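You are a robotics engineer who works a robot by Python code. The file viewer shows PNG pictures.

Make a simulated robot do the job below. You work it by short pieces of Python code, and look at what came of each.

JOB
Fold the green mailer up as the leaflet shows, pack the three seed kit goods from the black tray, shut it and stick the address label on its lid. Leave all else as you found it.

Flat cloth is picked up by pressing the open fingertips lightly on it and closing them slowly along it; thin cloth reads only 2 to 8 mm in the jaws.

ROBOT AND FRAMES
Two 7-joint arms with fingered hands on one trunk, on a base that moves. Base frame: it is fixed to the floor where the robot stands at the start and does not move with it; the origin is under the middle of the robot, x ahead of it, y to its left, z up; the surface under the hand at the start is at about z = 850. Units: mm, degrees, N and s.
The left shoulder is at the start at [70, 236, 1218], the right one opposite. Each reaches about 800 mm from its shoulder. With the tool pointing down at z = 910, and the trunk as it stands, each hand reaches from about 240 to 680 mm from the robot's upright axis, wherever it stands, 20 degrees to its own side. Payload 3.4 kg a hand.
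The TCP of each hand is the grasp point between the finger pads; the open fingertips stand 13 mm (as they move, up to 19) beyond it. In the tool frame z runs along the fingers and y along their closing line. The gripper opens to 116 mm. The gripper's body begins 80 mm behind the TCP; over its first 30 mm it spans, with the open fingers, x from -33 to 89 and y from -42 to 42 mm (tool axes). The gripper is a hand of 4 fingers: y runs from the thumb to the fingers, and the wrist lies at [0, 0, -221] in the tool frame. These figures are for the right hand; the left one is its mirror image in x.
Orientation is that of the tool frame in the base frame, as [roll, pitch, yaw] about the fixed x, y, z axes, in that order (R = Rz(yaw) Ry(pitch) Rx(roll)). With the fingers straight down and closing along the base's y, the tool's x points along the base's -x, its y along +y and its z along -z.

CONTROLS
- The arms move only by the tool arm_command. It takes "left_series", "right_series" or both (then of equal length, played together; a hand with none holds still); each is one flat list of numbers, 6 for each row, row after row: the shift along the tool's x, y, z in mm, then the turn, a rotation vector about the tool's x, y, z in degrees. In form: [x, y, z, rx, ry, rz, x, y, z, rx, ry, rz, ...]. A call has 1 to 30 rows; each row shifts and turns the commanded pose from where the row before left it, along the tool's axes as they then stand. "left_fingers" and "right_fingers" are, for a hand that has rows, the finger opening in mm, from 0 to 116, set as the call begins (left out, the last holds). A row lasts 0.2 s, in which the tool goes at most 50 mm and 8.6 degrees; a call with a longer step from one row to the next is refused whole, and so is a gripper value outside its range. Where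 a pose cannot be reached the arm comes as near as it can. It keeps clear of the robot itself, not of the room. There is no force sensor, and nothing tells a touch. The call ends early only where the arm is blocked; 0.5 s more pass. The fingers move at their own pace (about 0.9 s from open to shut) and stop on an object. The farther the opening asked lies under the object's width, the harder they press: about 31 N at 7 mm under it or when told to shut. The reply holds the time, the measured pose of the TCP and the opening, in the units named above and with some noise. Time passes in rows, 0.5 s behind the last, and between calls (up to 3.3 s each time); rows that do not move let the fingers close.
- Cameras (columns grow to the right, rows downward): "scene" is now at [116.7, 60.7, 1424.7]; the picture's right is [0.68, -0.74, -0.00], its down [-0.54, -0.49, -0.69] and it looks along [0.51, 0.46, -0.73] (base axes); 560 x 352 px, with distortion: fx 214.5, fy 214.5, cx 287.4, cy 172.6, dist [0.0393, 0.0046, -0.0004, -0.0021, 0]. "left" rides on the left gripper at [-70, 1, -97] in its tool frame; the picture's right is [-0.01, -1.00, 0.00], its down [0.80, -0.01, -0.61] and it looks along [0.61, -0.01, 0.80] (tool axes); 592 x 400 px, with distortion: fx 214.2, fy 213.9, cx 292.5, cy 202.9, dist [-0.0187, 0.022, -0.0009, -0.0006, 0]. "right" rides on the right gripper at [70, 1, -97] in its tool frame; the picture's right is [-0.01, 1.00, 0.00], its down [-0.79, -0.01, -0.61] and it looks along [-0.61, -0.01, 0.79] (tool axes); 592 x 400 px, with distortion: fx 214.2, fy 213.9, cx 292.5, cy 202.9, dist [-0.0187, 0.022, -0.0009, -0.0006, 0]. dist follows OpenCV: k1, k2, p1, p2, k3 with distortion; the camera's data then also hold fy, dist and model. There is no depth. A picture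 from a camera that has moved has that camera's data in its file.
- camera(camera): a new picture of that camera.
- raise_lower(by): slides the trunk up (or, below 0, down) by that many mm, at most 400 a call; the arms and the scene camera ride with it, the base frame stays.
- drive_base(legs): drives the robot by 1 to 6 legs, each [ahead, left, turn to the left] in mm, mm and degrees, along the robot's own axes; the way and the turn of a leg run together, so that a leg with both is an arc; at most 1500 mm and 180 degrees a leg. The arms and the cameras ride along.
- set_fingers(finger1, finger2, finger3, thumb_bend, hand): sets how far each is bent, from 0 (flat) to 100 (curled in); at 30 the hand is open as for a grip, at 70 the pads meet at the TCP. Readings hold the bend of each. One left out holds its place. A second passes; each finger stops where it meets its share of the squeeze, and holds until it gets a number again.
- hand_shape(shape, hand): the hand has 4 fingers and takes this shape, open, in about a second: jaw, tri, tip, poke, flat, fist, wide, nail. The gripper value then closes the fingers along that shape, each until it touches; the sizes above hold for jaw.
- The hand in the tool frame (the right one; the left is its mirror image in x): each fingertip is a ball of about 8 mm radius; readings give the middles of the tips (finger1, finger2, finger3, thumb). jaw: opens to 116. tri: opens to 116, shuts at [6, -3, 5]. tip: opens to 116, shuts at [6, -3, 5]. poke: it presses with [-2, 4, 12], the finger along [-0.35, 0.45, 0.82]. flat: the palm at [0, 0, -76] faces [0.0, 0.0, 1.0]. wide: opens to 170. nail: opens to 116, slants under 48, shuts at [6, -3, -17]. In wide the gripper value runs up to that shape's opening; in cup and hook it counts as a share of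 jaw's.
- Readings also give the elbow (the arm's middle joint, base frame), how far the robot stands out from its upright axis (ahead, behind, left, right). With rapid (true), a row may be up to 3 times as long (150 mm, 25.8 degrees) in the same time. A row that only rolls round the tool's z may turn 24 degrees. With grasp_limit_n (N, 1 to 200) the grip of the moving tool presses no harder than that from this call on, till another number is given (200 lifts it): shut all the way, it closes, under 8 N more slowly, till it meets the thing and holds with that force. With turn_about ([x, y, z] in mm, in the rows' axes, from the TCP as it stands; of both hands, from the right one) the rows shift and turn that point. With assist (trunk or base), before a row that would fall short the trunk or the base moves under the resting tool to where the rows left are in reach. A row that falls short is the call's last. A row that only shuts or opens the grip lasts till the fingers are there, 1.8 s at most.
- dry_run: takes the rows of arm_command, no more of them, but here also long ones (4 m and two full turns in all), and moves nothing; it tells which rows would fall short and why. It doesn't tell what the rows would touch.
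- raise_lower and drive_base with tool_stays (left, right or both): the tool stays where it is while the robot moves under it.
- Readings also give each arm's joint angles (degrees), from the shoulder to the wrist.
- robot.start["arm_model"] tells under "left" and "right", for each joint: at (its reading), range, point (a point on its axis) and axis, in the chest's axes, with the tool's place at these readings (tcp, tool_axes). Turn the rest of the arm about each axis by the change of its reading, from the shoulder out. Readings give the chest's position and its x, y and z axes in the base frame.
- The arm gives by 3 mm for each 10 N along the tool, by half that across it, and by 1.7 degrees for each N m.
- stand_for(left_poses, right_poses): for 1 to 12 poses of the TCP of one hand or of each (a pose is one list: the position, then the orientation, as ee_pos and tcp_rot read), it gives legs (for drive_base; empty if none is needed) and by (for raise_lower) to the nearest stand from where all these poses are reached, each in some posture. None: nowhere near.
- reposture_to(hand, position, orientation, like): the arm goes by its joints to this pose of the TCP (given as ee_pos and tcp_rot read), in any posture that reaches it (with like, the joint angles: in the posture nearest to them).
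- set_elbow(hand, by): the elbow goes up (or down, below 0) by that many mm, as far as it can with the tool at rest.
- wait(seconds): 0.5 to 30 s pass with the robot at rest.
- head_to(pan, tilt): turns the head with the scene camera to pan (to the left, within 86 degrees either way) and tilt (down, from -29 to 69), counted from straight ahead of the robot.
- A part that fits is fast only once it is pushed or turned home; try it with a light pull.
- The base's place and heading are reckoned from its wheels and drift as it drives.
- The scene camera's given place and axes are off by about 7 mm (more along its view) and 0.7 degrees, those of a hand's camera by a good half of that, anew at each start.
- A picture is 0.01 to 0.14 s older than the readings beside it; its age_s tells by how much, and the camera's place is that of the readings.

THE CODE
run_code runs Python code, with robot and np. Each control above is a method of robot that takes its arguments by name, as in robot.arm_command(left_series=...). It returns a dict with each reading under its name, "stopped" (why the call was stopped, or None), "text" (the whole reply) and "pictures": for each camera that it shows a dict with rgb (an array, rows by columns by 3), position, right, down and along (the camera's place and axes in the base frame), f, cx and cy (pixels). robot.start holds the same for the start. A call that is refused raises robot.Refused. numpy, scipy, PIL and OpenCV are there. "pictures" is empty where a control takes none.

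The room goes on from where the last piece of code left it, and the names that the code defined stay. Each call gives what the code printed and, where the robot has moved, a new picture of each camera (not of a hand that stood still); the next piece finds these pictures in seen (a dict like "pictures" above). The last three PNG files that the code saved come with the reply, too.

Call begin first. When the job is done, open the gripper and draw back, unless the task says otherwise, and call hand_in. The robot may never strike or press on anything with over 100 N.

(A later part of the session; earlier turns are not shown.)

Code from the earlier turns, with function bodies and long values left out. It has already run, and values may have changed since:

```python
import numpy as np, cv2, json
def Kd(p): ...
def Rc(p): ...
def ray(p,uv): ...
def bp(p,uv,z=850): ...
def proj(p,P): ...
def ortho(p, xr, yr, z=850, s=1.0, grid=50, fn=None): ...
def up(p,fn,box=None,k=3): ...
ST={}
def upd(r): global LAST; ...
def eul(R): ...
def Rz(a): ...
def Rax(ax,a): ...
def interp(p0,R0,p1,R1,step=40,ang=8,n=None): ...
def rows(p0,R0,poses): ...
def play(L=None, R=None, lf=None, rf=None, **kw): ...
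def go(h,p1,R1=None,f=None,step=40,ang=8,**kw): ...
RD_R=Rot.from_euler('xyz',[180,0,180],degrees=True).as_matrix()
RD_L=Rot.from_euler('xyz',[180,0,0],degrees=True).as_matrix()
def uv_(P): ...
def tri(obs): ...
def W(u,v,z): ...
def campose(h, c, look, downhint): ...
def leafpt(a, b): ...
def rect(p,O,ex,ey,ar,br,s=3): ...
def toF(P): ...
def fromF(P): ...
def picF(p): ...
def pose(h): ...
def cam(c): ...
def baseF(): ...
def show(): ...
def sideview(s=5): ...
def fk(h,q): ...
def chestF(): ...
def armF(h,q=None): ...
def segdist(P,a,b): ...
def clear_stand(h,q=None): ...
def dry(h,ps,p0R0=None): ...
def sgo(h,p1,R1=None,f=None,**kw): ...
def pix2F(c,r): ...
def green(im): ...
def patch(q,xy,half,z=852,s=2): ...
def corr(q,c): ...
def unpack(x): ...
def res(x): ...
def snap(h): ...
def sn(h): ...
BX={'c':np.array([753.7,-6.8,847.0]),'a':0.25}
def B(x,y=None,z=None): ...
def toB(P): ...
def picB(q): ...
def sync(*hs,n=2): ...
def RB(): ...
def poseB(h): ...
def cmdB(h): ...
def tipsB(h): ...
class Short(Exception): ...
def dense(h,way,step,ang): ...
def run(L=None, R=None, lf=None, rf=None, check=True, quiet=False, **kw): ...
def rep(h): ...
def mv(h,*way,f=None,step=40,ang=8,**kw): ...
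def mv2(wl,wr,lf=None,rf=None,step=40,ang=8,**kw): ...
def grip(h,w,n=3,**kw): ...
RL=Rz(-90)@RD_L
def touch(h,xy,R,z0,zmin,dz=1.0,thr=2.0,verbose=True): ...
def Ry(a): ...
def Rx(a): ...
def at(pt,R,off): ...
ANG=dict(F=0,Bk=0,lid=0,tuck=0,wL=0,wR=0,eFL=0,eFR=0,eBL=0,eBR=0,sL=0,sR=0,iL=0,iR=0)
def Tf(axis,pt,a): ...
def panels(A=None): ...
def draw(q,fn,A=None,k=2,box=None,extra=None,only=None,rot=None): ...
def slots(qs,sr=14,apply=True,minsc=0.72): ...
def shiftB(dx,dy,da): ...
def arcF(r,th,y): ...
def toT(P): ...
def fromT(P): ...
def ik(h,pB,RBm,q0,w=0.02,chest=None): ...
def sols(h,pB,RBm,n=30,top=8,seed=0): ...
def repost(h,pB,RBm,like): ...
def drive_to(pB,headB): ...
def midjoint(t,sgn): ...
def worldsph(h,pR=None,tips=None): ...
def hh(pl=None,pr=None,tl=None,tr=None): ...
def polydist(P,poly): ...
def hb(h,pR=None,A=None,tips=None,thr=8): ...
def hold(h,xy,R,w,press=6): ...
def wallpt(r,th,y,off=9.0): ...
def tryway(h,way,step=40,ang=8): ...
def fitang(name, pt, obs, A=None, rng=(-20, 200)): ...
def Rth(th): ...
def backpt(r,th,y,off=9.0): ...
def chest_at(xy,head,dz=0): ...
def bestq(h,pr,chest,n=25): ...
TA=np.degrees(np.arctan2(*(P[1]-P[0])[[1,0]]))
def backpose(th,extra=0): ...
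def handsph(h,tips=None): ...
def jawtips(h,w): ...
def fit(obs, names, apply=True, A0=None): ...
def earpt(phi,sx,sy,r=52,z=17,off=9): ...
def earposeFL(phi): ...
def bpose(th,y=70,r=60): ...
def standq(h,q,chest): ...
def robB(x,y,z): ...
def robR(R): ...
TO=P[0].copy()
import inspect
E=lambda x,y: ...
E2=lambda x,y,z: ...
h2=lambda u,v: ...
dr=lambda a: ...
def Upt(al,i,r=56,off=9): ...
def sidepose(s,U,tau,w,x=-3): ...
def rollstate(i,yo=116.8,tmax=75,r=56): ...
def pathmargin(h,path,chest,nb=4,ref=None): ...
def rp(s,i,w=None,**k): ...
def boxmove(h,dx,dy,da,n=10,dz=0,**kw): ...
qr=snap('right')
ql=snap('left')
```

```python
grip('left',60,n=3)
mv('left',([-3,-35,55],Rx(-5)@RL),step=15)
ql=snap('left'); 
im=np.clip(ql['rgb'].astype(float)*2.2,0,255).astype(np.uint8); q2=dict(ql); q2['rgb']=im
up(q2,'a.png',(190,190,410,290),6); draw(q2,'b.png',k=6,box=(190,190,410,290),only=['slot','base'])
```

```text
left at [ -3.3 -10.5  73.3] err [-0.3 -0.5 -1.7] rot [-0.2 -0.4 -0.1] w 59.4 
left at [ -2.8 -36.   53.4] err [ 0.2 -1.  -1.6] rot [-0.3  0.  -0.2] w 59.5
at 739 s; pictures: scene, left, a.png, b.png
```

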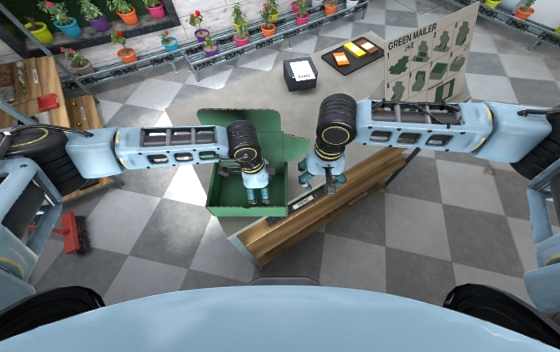

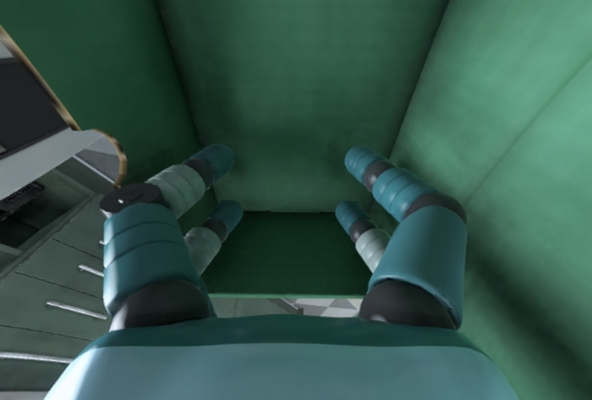

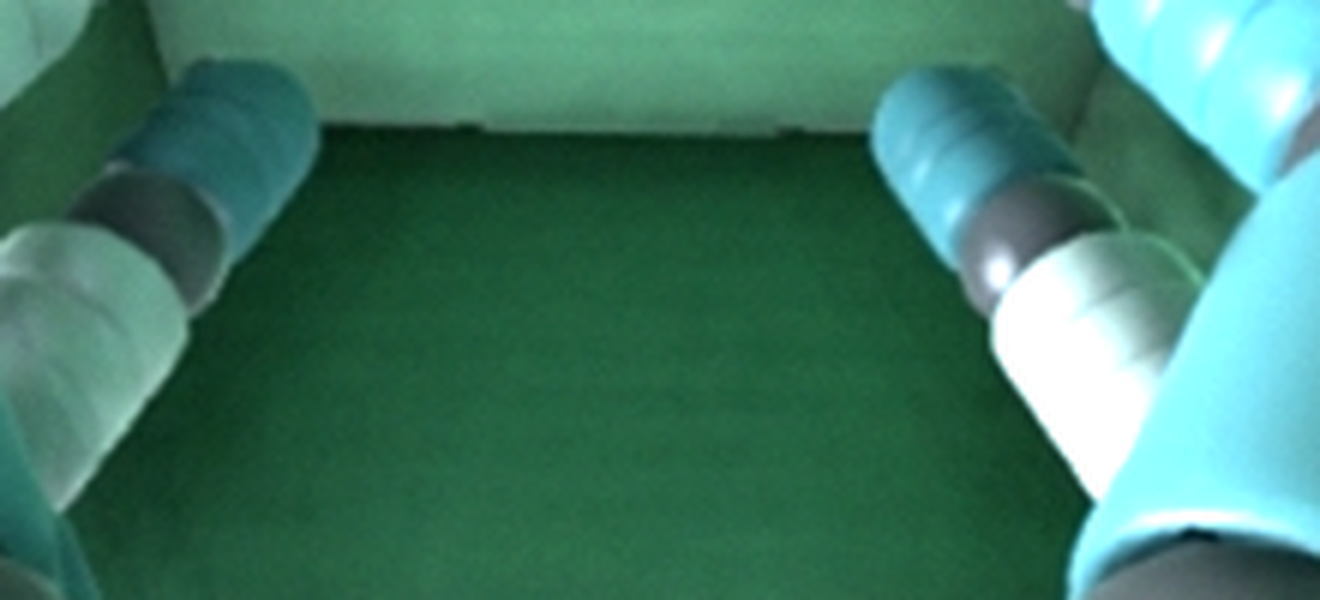

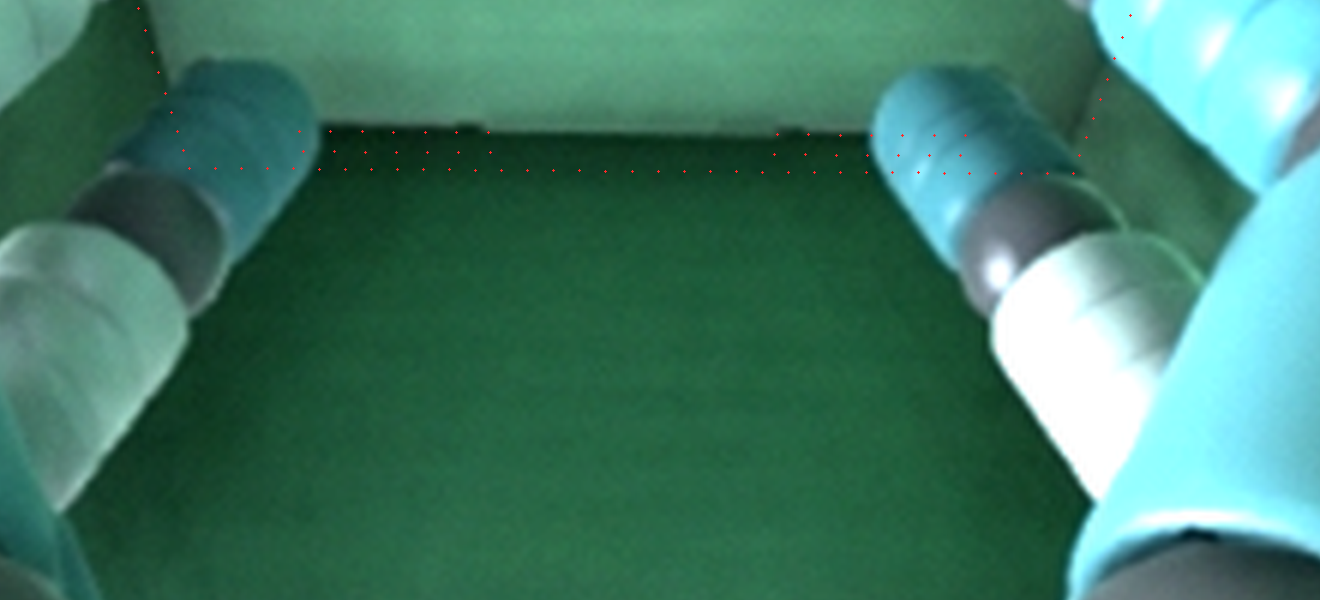

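```python
mv('left',([-3,-20,125],RL),([-20,60,135],Rz(-45)@RD_L),([-8,106,130],RD_L),f=40)
mv('right',([-8,-104,130],RD_R))
ql=snap('left');qr=snap('right')
draw(ql,'a.png',k=2);draw(qr,'b.png',k=2)
```

```text
left at [ -9.1 105.4 129.4] err [-1.1 -0.6 -0.6] rot [-0.3 -0.   0. ] w 40.0 
right at [  -7.6 -104.8  131.7] err [ 0.4 -0.8  1.7] rot [ 0.1 -0.1  0.1] w 39.5 stand 354
at 744 s; pictures: scene, right, left, a.png, b.png
```

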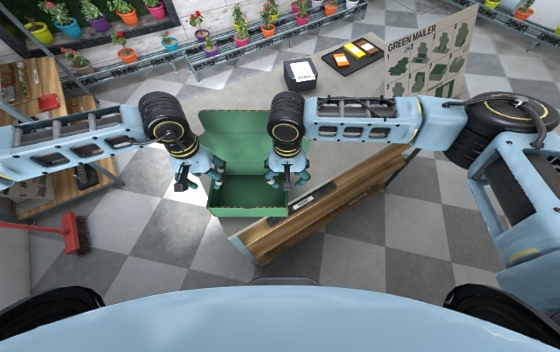

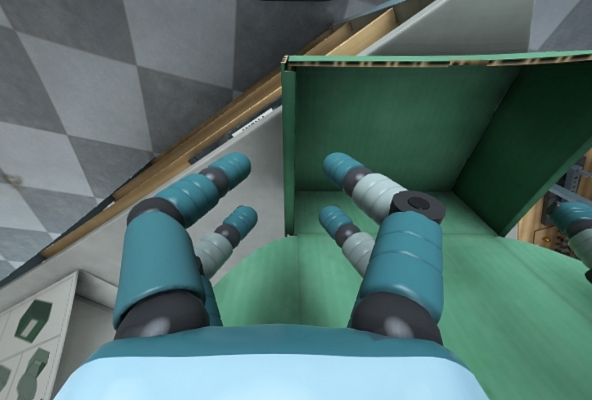

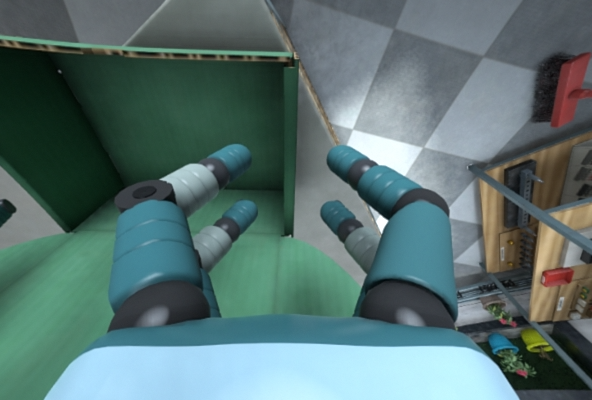

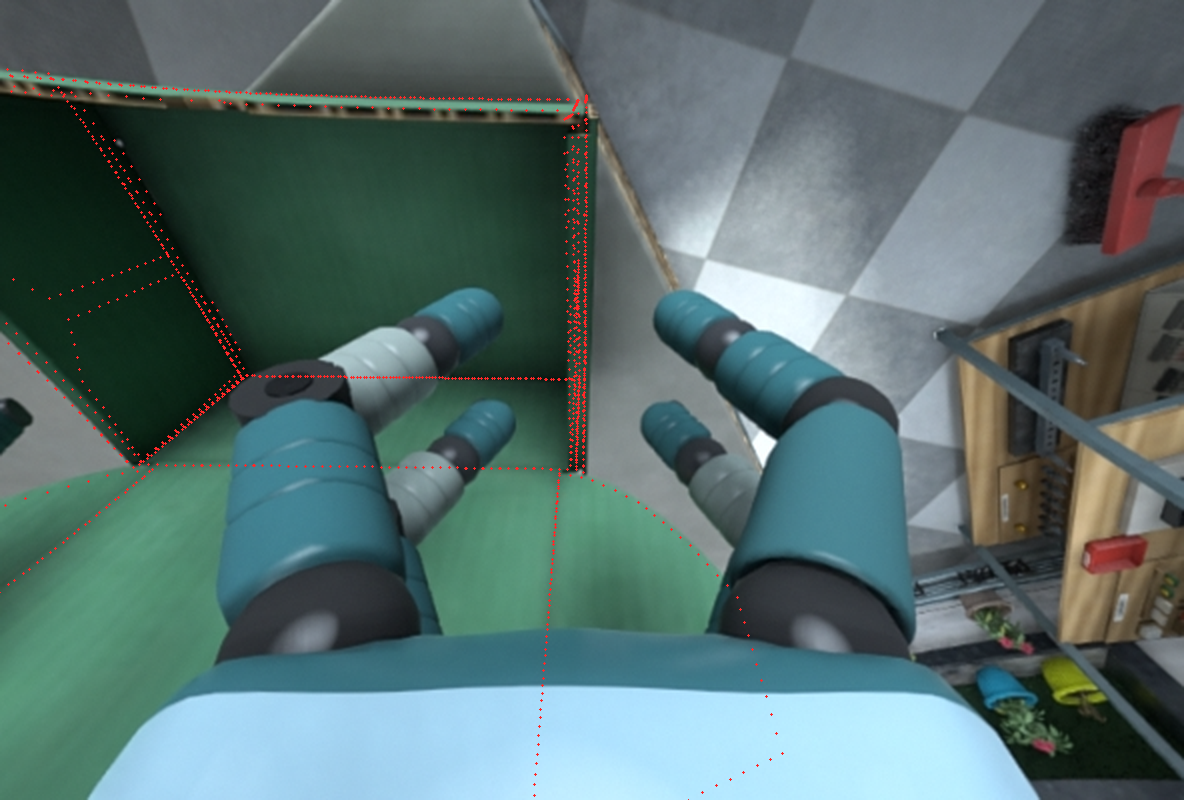

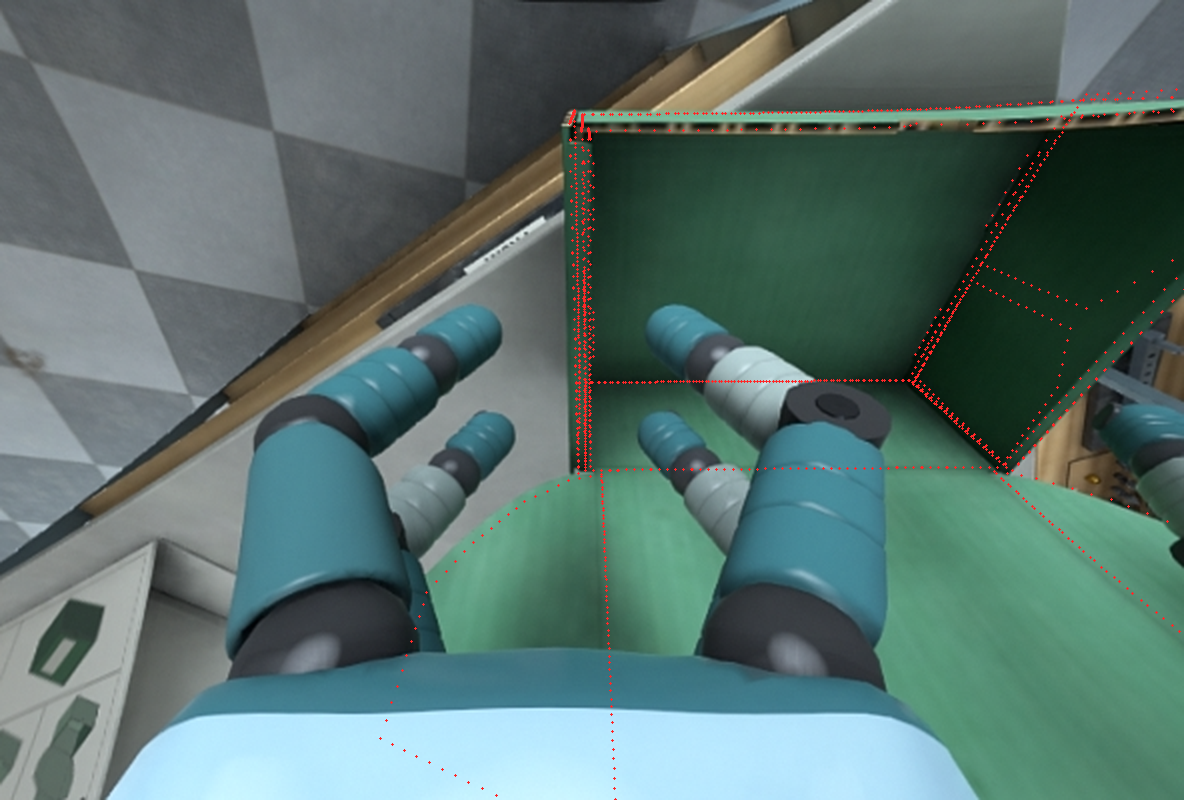

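```python
mv2([([-5,107.5,48],RD_L)],[([-5,-104,48],RD_R)],step=25)
mv2([([-5,107.5,48],RD_L)]*5,[([-5,-104,48],RD_R)]*5,lf=0,rf=0,grasp_limit_n=14,check=False)
print(tipsB('left').round(1).tolist(),tipsB('right').round(1).tolist())
GL0=poseB('left');GR0=poseB('right')
upd(robot.raise_lower(by=110)); sync('left','right'); rep('left');rep('right')
P_=[]
for pan,tilt in[(-80,35),(-45,25),(0,60)]:
    upd(robot.head_to(pan=pan,tilt=tilt)); P_.append(snap('scene'))
up(P_[0],'a.png',None,2);up(P_[1],'b.png',None,2)
```

```text
left at [ -5.5 108.3  45.2] err [-0.5  0.8 -2.8] rot [-0.2  0.  -0.1] w 40.0 
right at [  -6. -105.   49.] err [-1. -1.  1.] rot [ 0.1 -0.1  0.1] w 39.5 stand 341
left at [ -5.4 107.8  45.5] err [-0.4  0.3 -2.5] rot [-0.2  0.1 -0.2] w 9.6 
right at [  -5.9 -105.1   49. ] err [-0.9 -1.1  1. ] rot [ 0.1 -0.1  0.2] w 6.0 stand 341
[[-24.5, 96.2, 42.6], [13.3, 95.8, 42.6], [13.5, 115.3, 42.2], [-24.7, 116.0, 42.7]] [[-25.0, -95.3, 45.5], [12.3, -95.3, 45.0], [13.0, -115.7, 44.5], [-24.4, -113.6, 44.4]]
left at [ -3.9 106.8 156.4] err [0. 0. 0.] rot [0. 0. 0.] w 9.6 
right at [  -5.4 -105.7  158.3] err [0. 0. 0.] rot [-0. -0.  0.] w 6.0 stand 373
at 756 s; pictures: scene, right, left, a.png, b.png
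```

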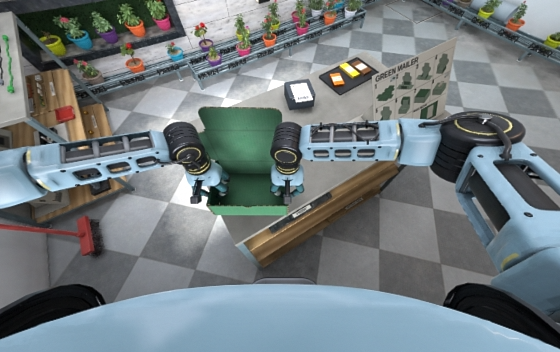

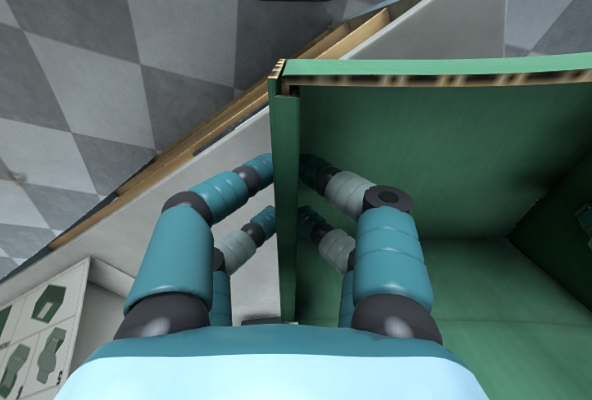

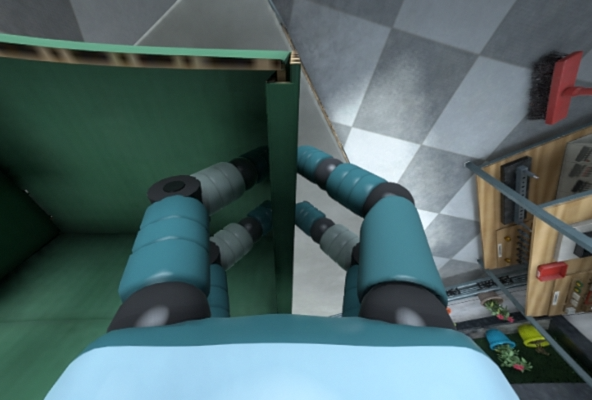

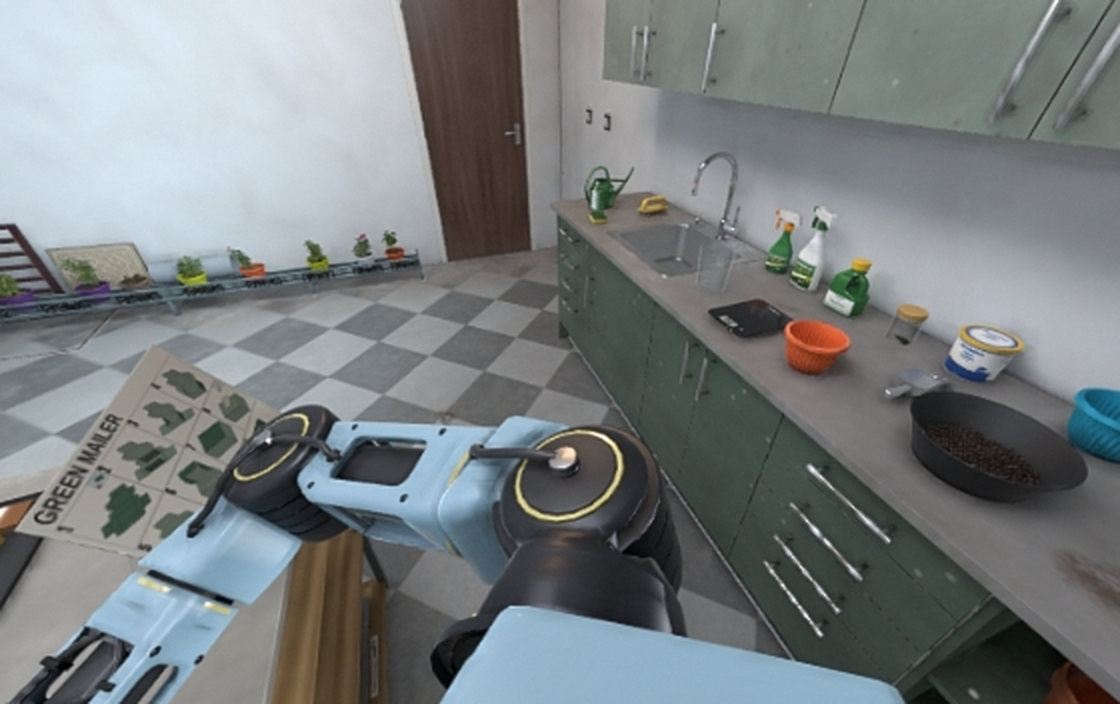

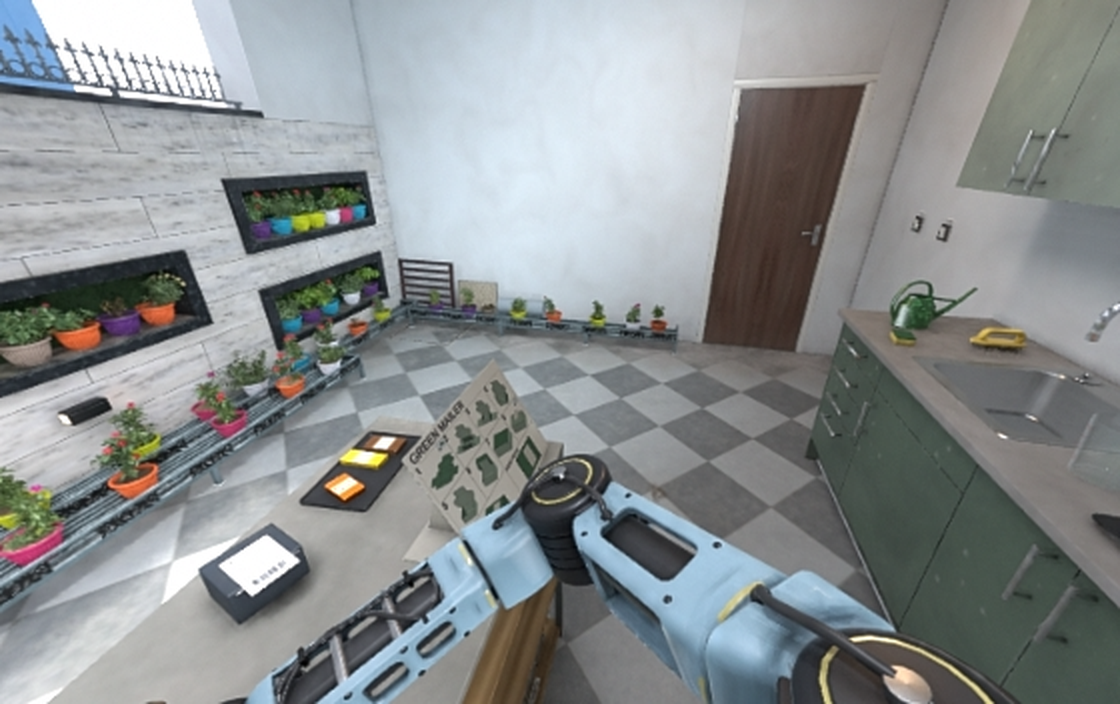

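```python
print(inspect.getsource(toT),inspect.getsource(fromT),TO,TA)
def T_(q,uv,z,k=2): return toT(bp(q,((uv[0]+.5)/k-.5,(uv[1]+.5)/k-.5),z)).ravel().round()
a,b=P_[0],P_[1]
print('counter floor',T_(a,(559,336),0),T_(a,(700,560),0),T_(a,(790,660),0),'top',T_(a,(552,204),900),T_(a,(1000,600),900))
print('bench end wall',T_(b,(676,347),0),T_(b,(585,342),0),T_(b,(412,322),0))
print('bench far',T_(b,(362,379),0),T_(b,(219,484),0),T_(b,(0,615),100))
print('table',T_(b,(561,443),847),T_(b,(375,419),847),T_(b,(50,703),847))
print('leaflet top',T_(b,(496,358),847+275),T_(b,(402,457),847+275))
bb,hd=baseF(); print('robot',toT([*bb,847]),hd-TA, ST['stands out'])
print(robot.wait(seconds=.5)['text'][-500:])
```

```text
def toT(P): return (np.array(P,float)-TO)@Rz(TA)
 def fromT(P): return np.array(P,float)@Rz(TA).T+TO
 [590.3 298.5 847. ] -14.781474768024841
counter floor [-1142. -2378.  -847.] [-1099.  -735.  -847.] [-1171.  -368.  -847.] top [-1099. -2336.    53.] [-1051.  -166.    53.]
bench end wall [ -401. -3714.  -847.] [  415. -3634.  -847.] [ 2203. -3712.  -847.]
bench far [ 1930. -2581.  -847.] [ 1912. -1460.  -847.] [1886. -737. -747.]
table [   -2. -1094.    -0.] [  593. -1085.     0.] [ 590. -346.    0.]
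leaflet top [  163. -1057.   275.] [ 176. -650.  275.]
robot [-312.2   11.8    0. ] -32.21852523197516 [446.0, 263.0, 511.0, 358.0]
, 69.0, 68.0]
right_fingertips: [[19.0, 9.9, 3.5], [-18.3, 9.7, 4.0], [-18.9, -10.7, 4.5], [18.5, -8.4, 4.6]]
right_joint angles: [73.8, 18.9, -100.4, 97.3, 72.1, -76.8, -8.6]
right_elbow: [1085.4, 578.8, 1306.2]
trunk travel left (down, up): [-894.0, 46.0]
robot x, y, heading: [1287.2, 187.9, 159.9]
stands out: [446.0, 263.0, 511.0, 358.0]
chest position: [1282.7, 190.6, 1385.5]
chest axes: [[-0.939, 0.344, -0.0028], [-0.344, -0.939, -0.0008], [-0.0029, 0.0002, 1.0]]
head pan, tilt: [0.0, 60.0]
at 757 s; pictures: scene
```

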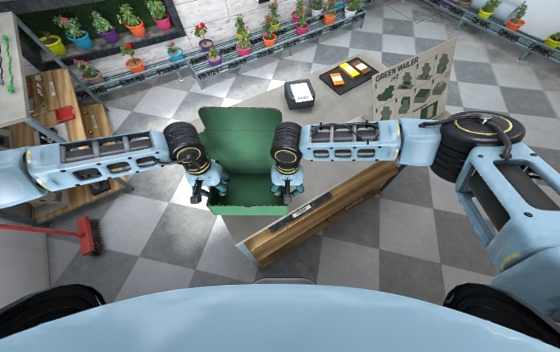

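```python
def whereT():
    bb,hd=baseF(); return toT([*bb,847])[:2],(hd-TA+180)%360-180
def legsT(*pts):
    p,hd=whereT(); legs=[]
    for w in pts:
        if np.isscalar(w):
            da=(w-hd+180)%360-180; legs.append([0,0,float(da)]); hd=w
        else:
            d=Rz(hd)[:2,:2].T@(np.array(w,float)-p); n=int(np.ceil(np.linalg.norm(d)/1400))
            legs+=[[float(d[0]/n),float(d[1]/n),0]]*n; p=np.array(w,float)
    r=upd(robot.drive_base(legs=legs)); sync('left','right'); print('T',whereT(),ST['left_gripper_width'],ST['right_gripper_width'])
qs=snap('scene')
print('shelf',[T_(qs,uv,z,1) for uv,z in[((130,188),0),((14,222),0)]])
legsT((-620,0),0)
```

```text
shelf [array([1087.,  572., -847.]), array([1220., 1270., -847.])]
T (array([-621.7,    2.1]), np.float64(0.3814747680248445)) 8.8 5.7
at 762 s; pictures: scene, right, left
```

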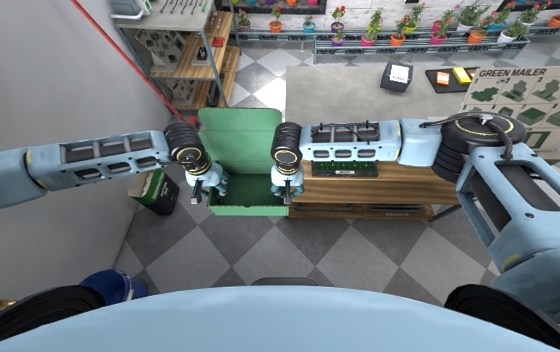

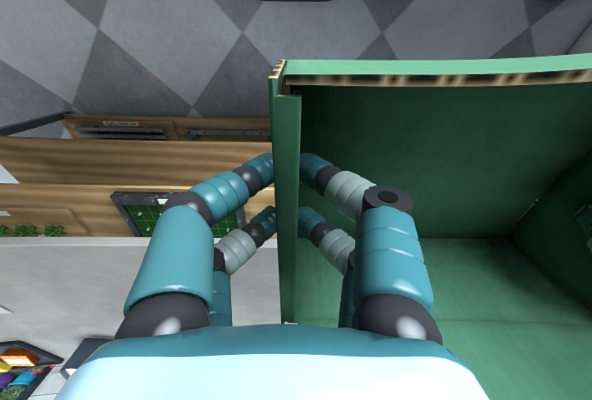

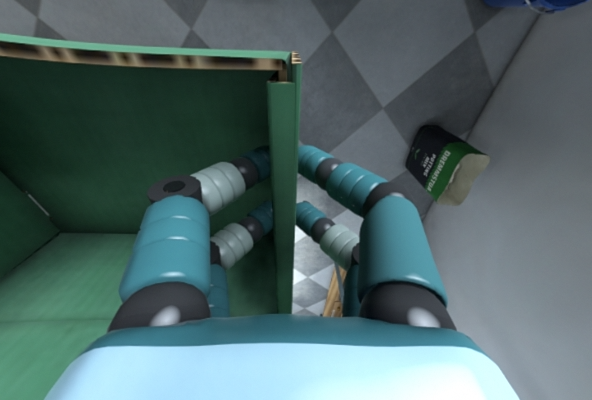

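```python
legsT((-600,-1850))
qs=snap('scene'); up(qs,'a.png',None,2)
```

```text
T (array([ -614.1, -1840.5]), np.float64(0.3814747680248445)) 8.9 5.6
at 772 s; pictures: scene, right, left, a.png
```

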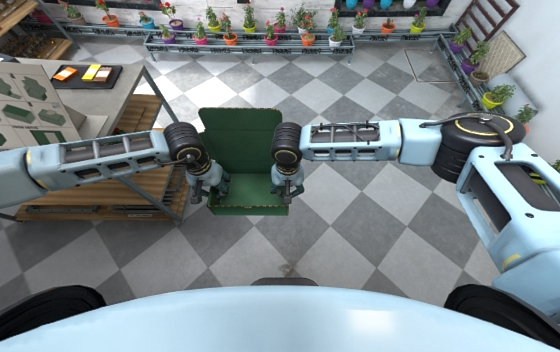

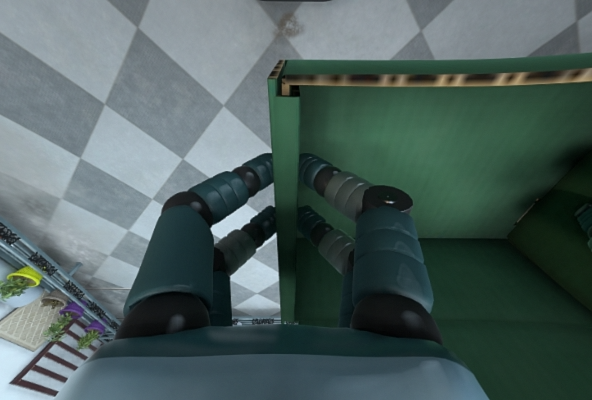

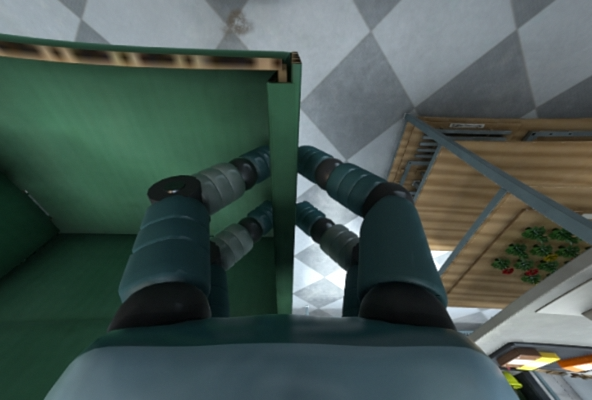

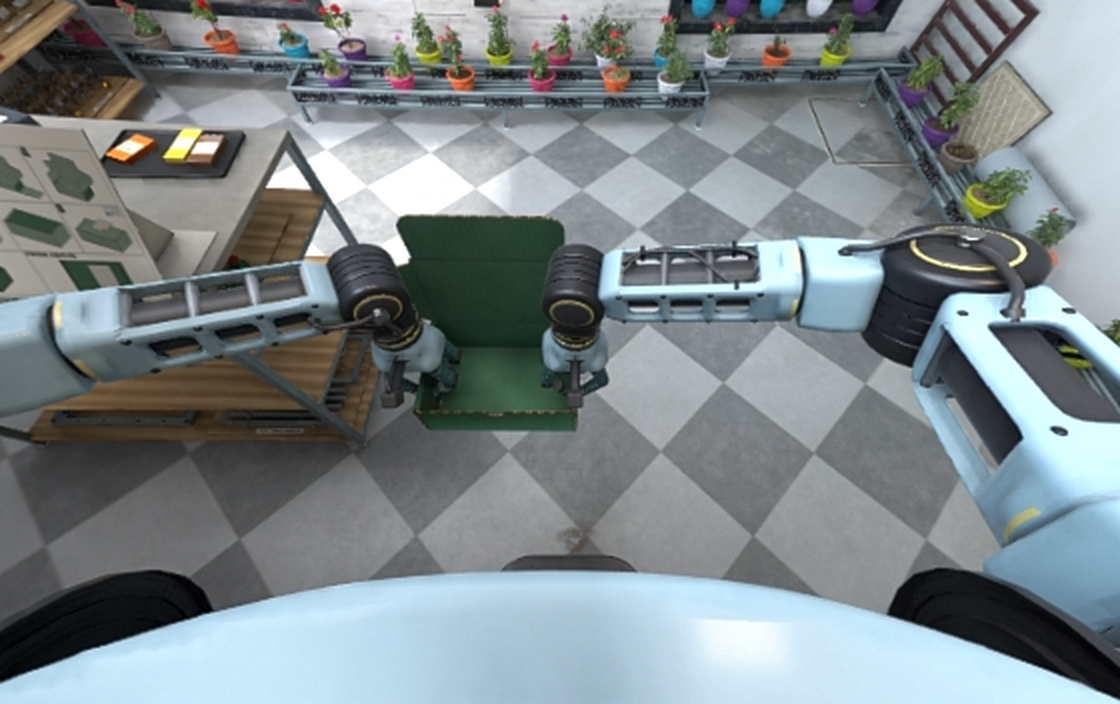

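```python
print('corner',T_(qs,(289,131),847),'bench',T_(qs,(505,129),0),T_(qs,(700,128),0))
legsT((1150,-1870),90,179.9)
qs=snap('scene'); up(qs,'a.png',None,2)
```

```text
corner [  573. -1103.     0.] bench [ 1875. -1443.  -847.] [ 1899. -2589.  -847.]
T (array([ 1133.9, -1874.1]), np.float64(-177.81852523197517)) 8.9 5.6
at 792 s; pictures: scene, right, left, a.png
```

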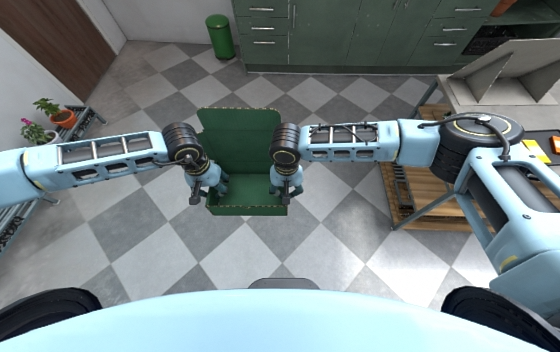

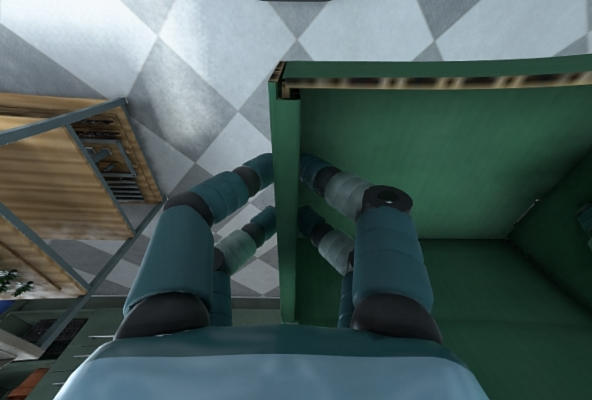

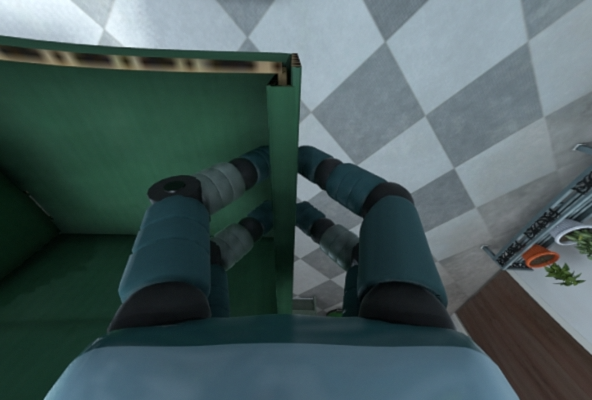

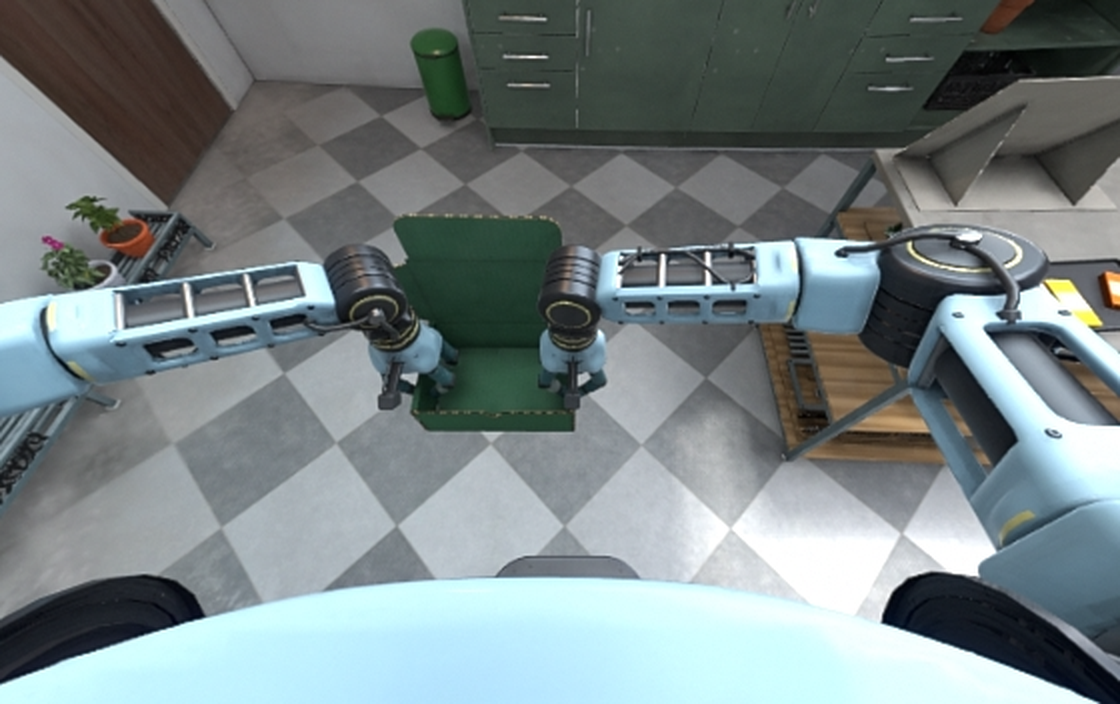

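```python
print('near corner',T_(qs,(874,149),847),'leg',T_(qs,(788,460),0))
legsT(180,(1150,-400))
qs=snap('scene'); up(qs,'a.png',None,2)
upd(robot.head_to(pan=-70,tilt=40)); q2=snap('scene'); up(q2,'b.png',None,2); upd(robot.head_to(pan=0,tilt=60))
```

```text
near corner [  -26. -1128.     0.] leg [  557. -1097.  -847.]
T (array([1142.2, -419.8]), np.float64(-179.9185252319752)) 8.3 5.6
at 805 s; pictures: scene, right, left, a.png, b.png
```

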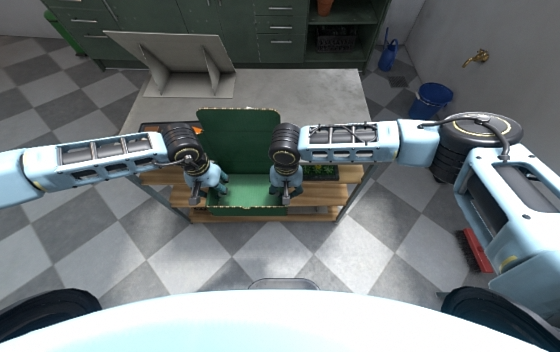

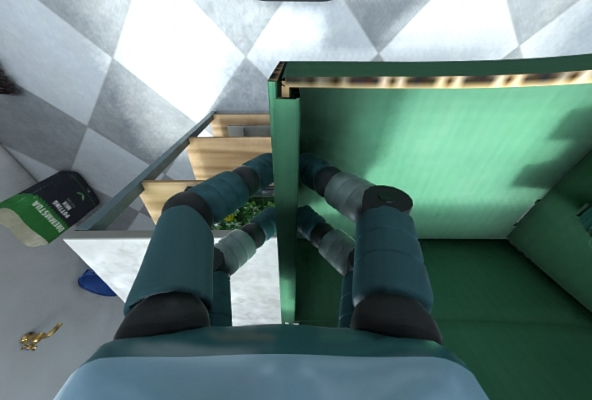

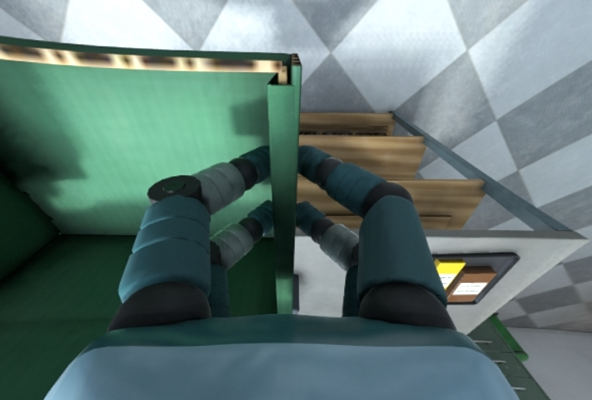

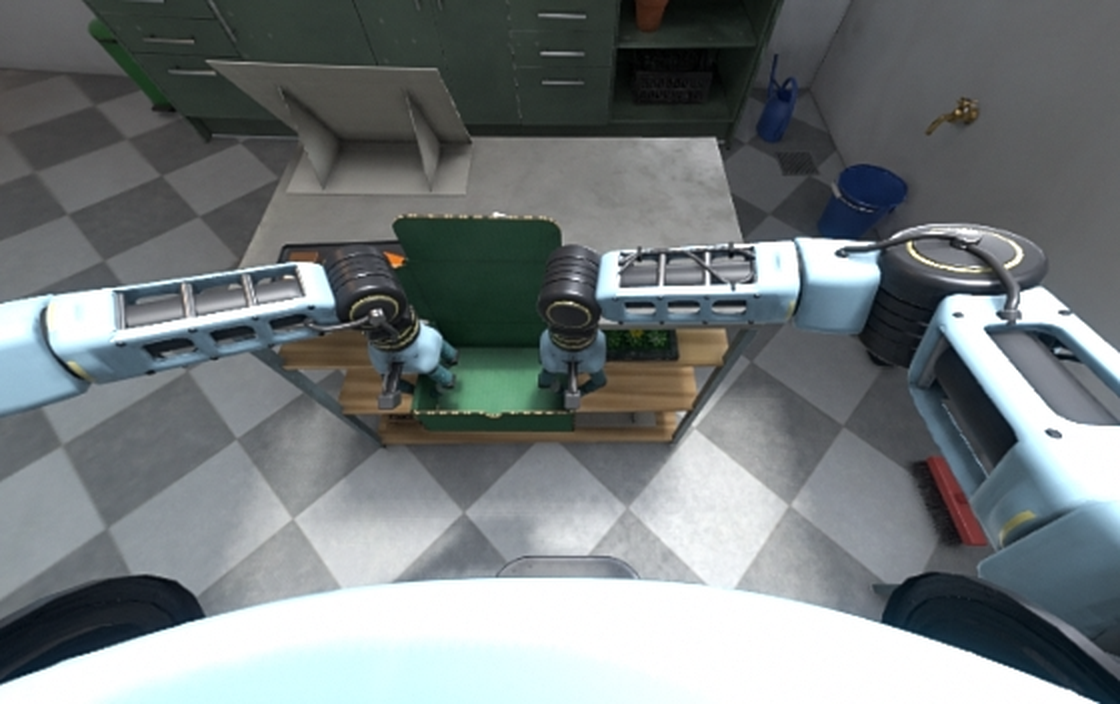

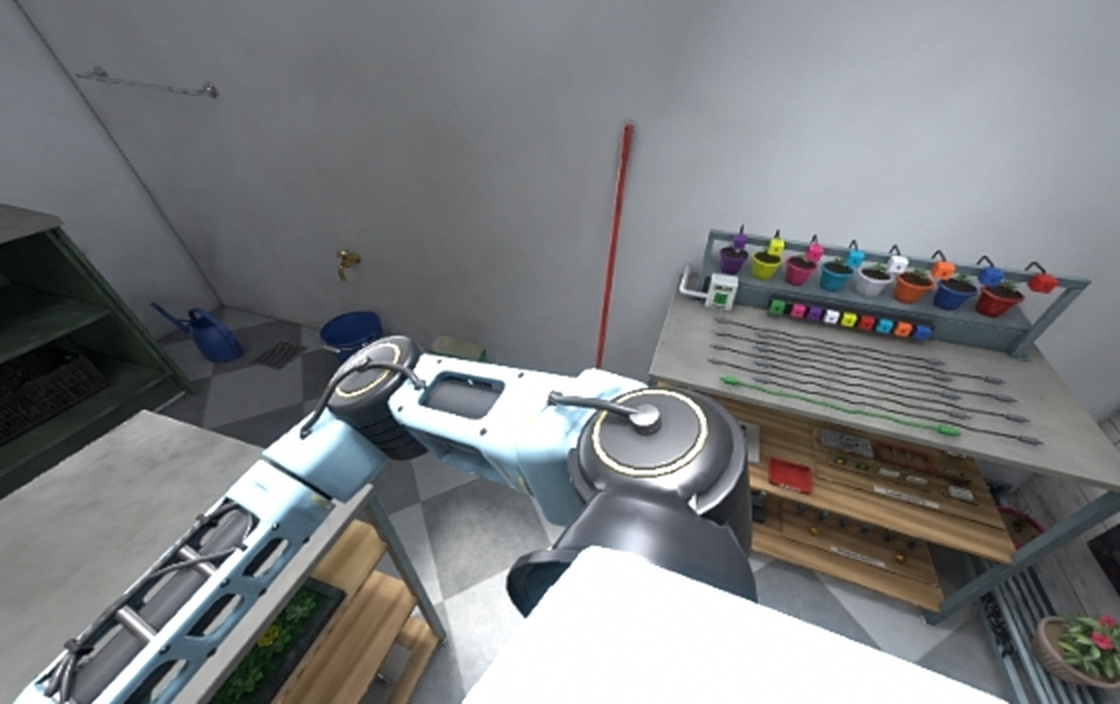

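```python
ql=snap('left');qr=snap('right')
c1=T_(qs,(717,137),847); c2=T_(qr,(63,237),847,1); c3=T_(ql,(588,238),847,1)
print(c1,c2,c3, T_(qs,(473,139),847),T_(qs,(742,237),847))
```

```text
[-44. -30.   0.] [551. -34.   0.] [  564. -1107.     0.] [ -27. -682.    0.] [315. -29.   0.]
at 805 s; pictures: none, as the robot has not moved
```

```python
TO=fromT([-44,-31,0]); TA=TA+0.65
def boxfromhands():
    pl,Rl=pose('left');pr,Rr=pose('right')
    d=(pl-pr)[:2]; d0=(GL0[0]-GR0[0])[:2]
    a=np.degrees(np.arctan2(d[1],d[0])-np.arctan2(d0[1],d0[0]))
    c=(pl+pr)/2-Rz(a)@((GL0[0]+GR0[0])/2); print('height',c[2]-847); c[2]=847
    BX['c']=c;BX['a']=a; print(toT(c),(a-TA+180)%360-180)
boxfromhands()
pl,Rl=cmdB('left');pr,Rr=cmdB('right')
mv2([(pl+[20,-95,0],Rl)],[(pr+[20,-95,0],Rr)],step=15)
legsT((1000,-200),(895,-200))
boxfromhands()
qs=snap('scene'); up(qs,'a.png',None,2)
```

```text
height 109.64999999999998
[ 780.5 -495.6    0. ] 179.83429112185866
left at [ 12.6  12.5 155.6] err [-1.9  0.5 -0.4] rot [-0.1 -0.   0.1] w 9.6 
right at [  13.2 -201.5  159.1] err [-0.8 -2.2  1.3] rot [0.1 0.2 0.2] w 5.5 stand 602
T (array([ 902.2, -201.8]), np.float64(179.3314747680248)) 8.5 5.6
height 110.29999999999995
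[ 479.2 -195.9    0. ] 179.99582018583067
at 812 s; pictures: scene, right, left, a.png
```

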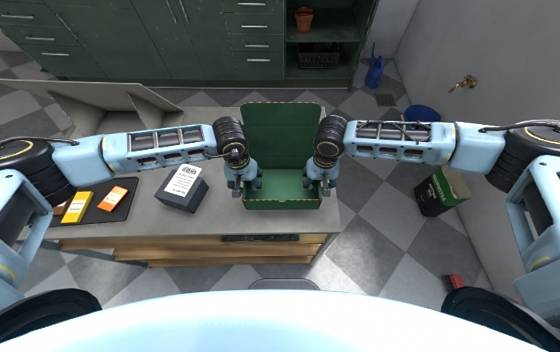

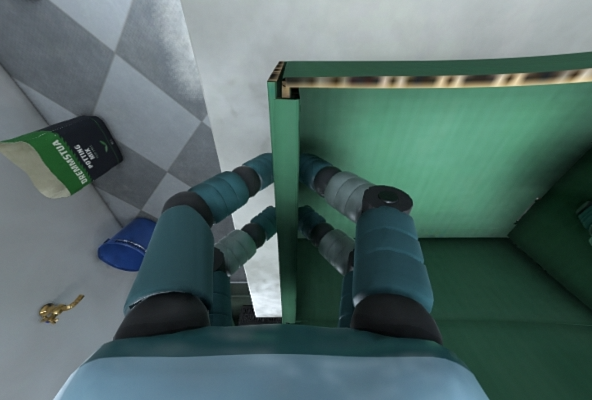

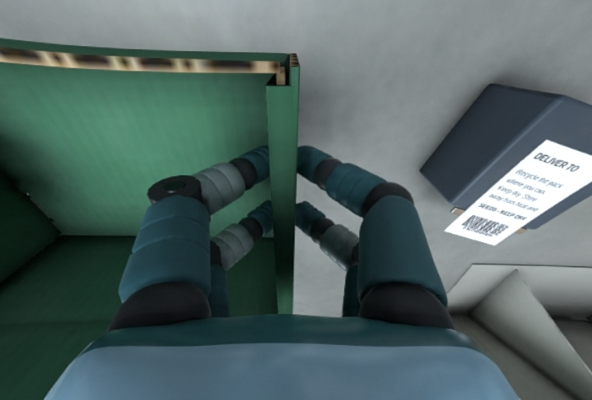

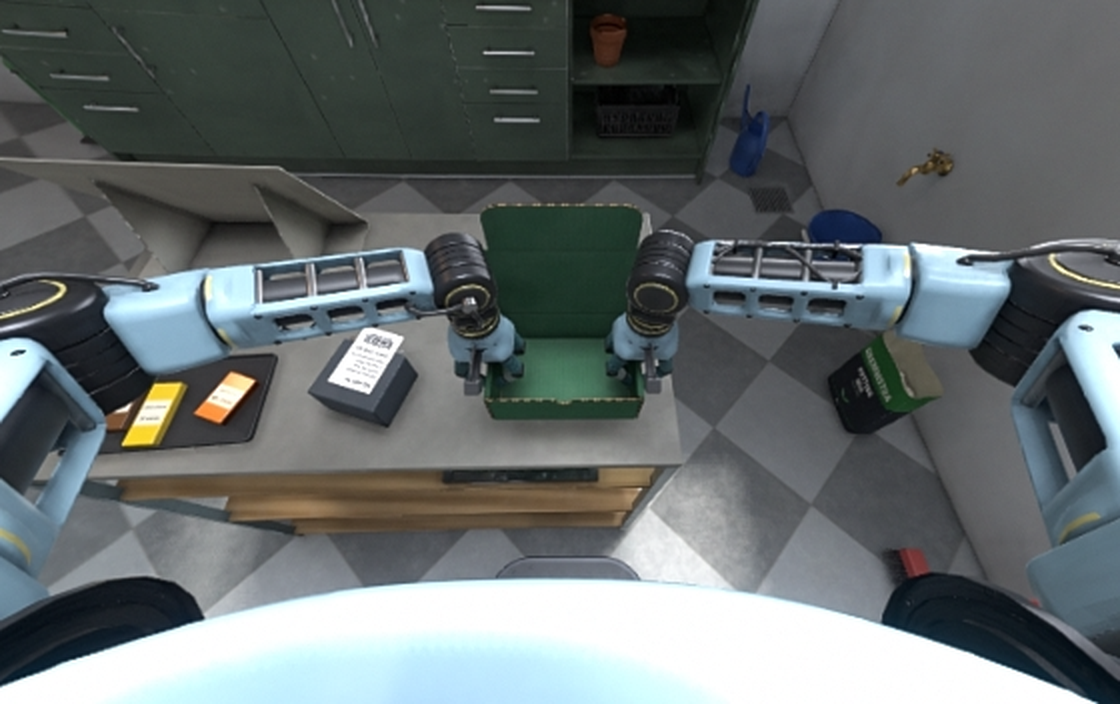

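```python
print('corner',T_(qs,(681,463),847),'edge',T_(qs,(100,478),847),'disp',T_(qs,(418,375),847),T_(qs,(388,428),847),T_(qs,(308,391),847))
upd(robot.raise_lower(by=-95)); sync('left','right'); boxfromhands()
pl,Rl=cmdB('left');pr,Rr=cmdB('right'); print(pl,pr)
dz=((pl+pr)/2-(GL0[0]+GR0[0])/2)[2]
mv2([(pl-[0,0,dz+1],Rl)],[(pr-[0,0,dz+1],Rr)],step=4)
pl,Rl=cmdB('left');pr,Rr=cmdB('right')
mv2([(pl,Rl)]*4,[(pr,Rr)]*4,lf=40,rf=40,check=False)
mv2([([-10,105,130],RD_L)],[([-10,-105,130],RD_R)],step=25)
ql=snap('left');qr=snap('right')
draw(ql,'a.png',k=2);draw(qr,'b.png',k=2)
```

```text
corner [591.  -4.   0.] edge [ 592. -933.   -0.] disp [ 419. -475.    0.] [ 522. -509.    0.] [ 449. -665.    0.]
height 15.350000000000023
[ 480.3 -195.3    0. ] -179.9837087774872
[ -4.9 107.7  61.5] [  -5.9 -104.6   63.6]
left at [ -5.5 108.5  46.2] err [-0.5  0.9  1. ] rot [ 0. -0. -0.] w 8.5 
right at [  -4.2 -103.4   47.3] err [1.7 1.3 0. ] rot [-0.  0.  0.] w 5.6 stand 536
left at [ -5.4 108.6  45.8] err [-0.5  1.   0.6] rot [ 0.  -0.  -0.1] w 40.7 
right at [  -5.2 -103.3   49. ] err [0.7 1.4 1.7] rot [-0.  0.  0.] w 40.0 stand 535
left at [-10.5 106.  129. ] err [-0.5  1.  -1. ] rot [-0.2  0.1 -0.4] w 40.7 
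right at [  -9.4 -102.2  130.6] err [0.6 2.8 0.6] rot [0.2 0.1 0.2] w 39.8 stand 542
at 820 s; pictures: scene, right, left, a.png, b.png
```

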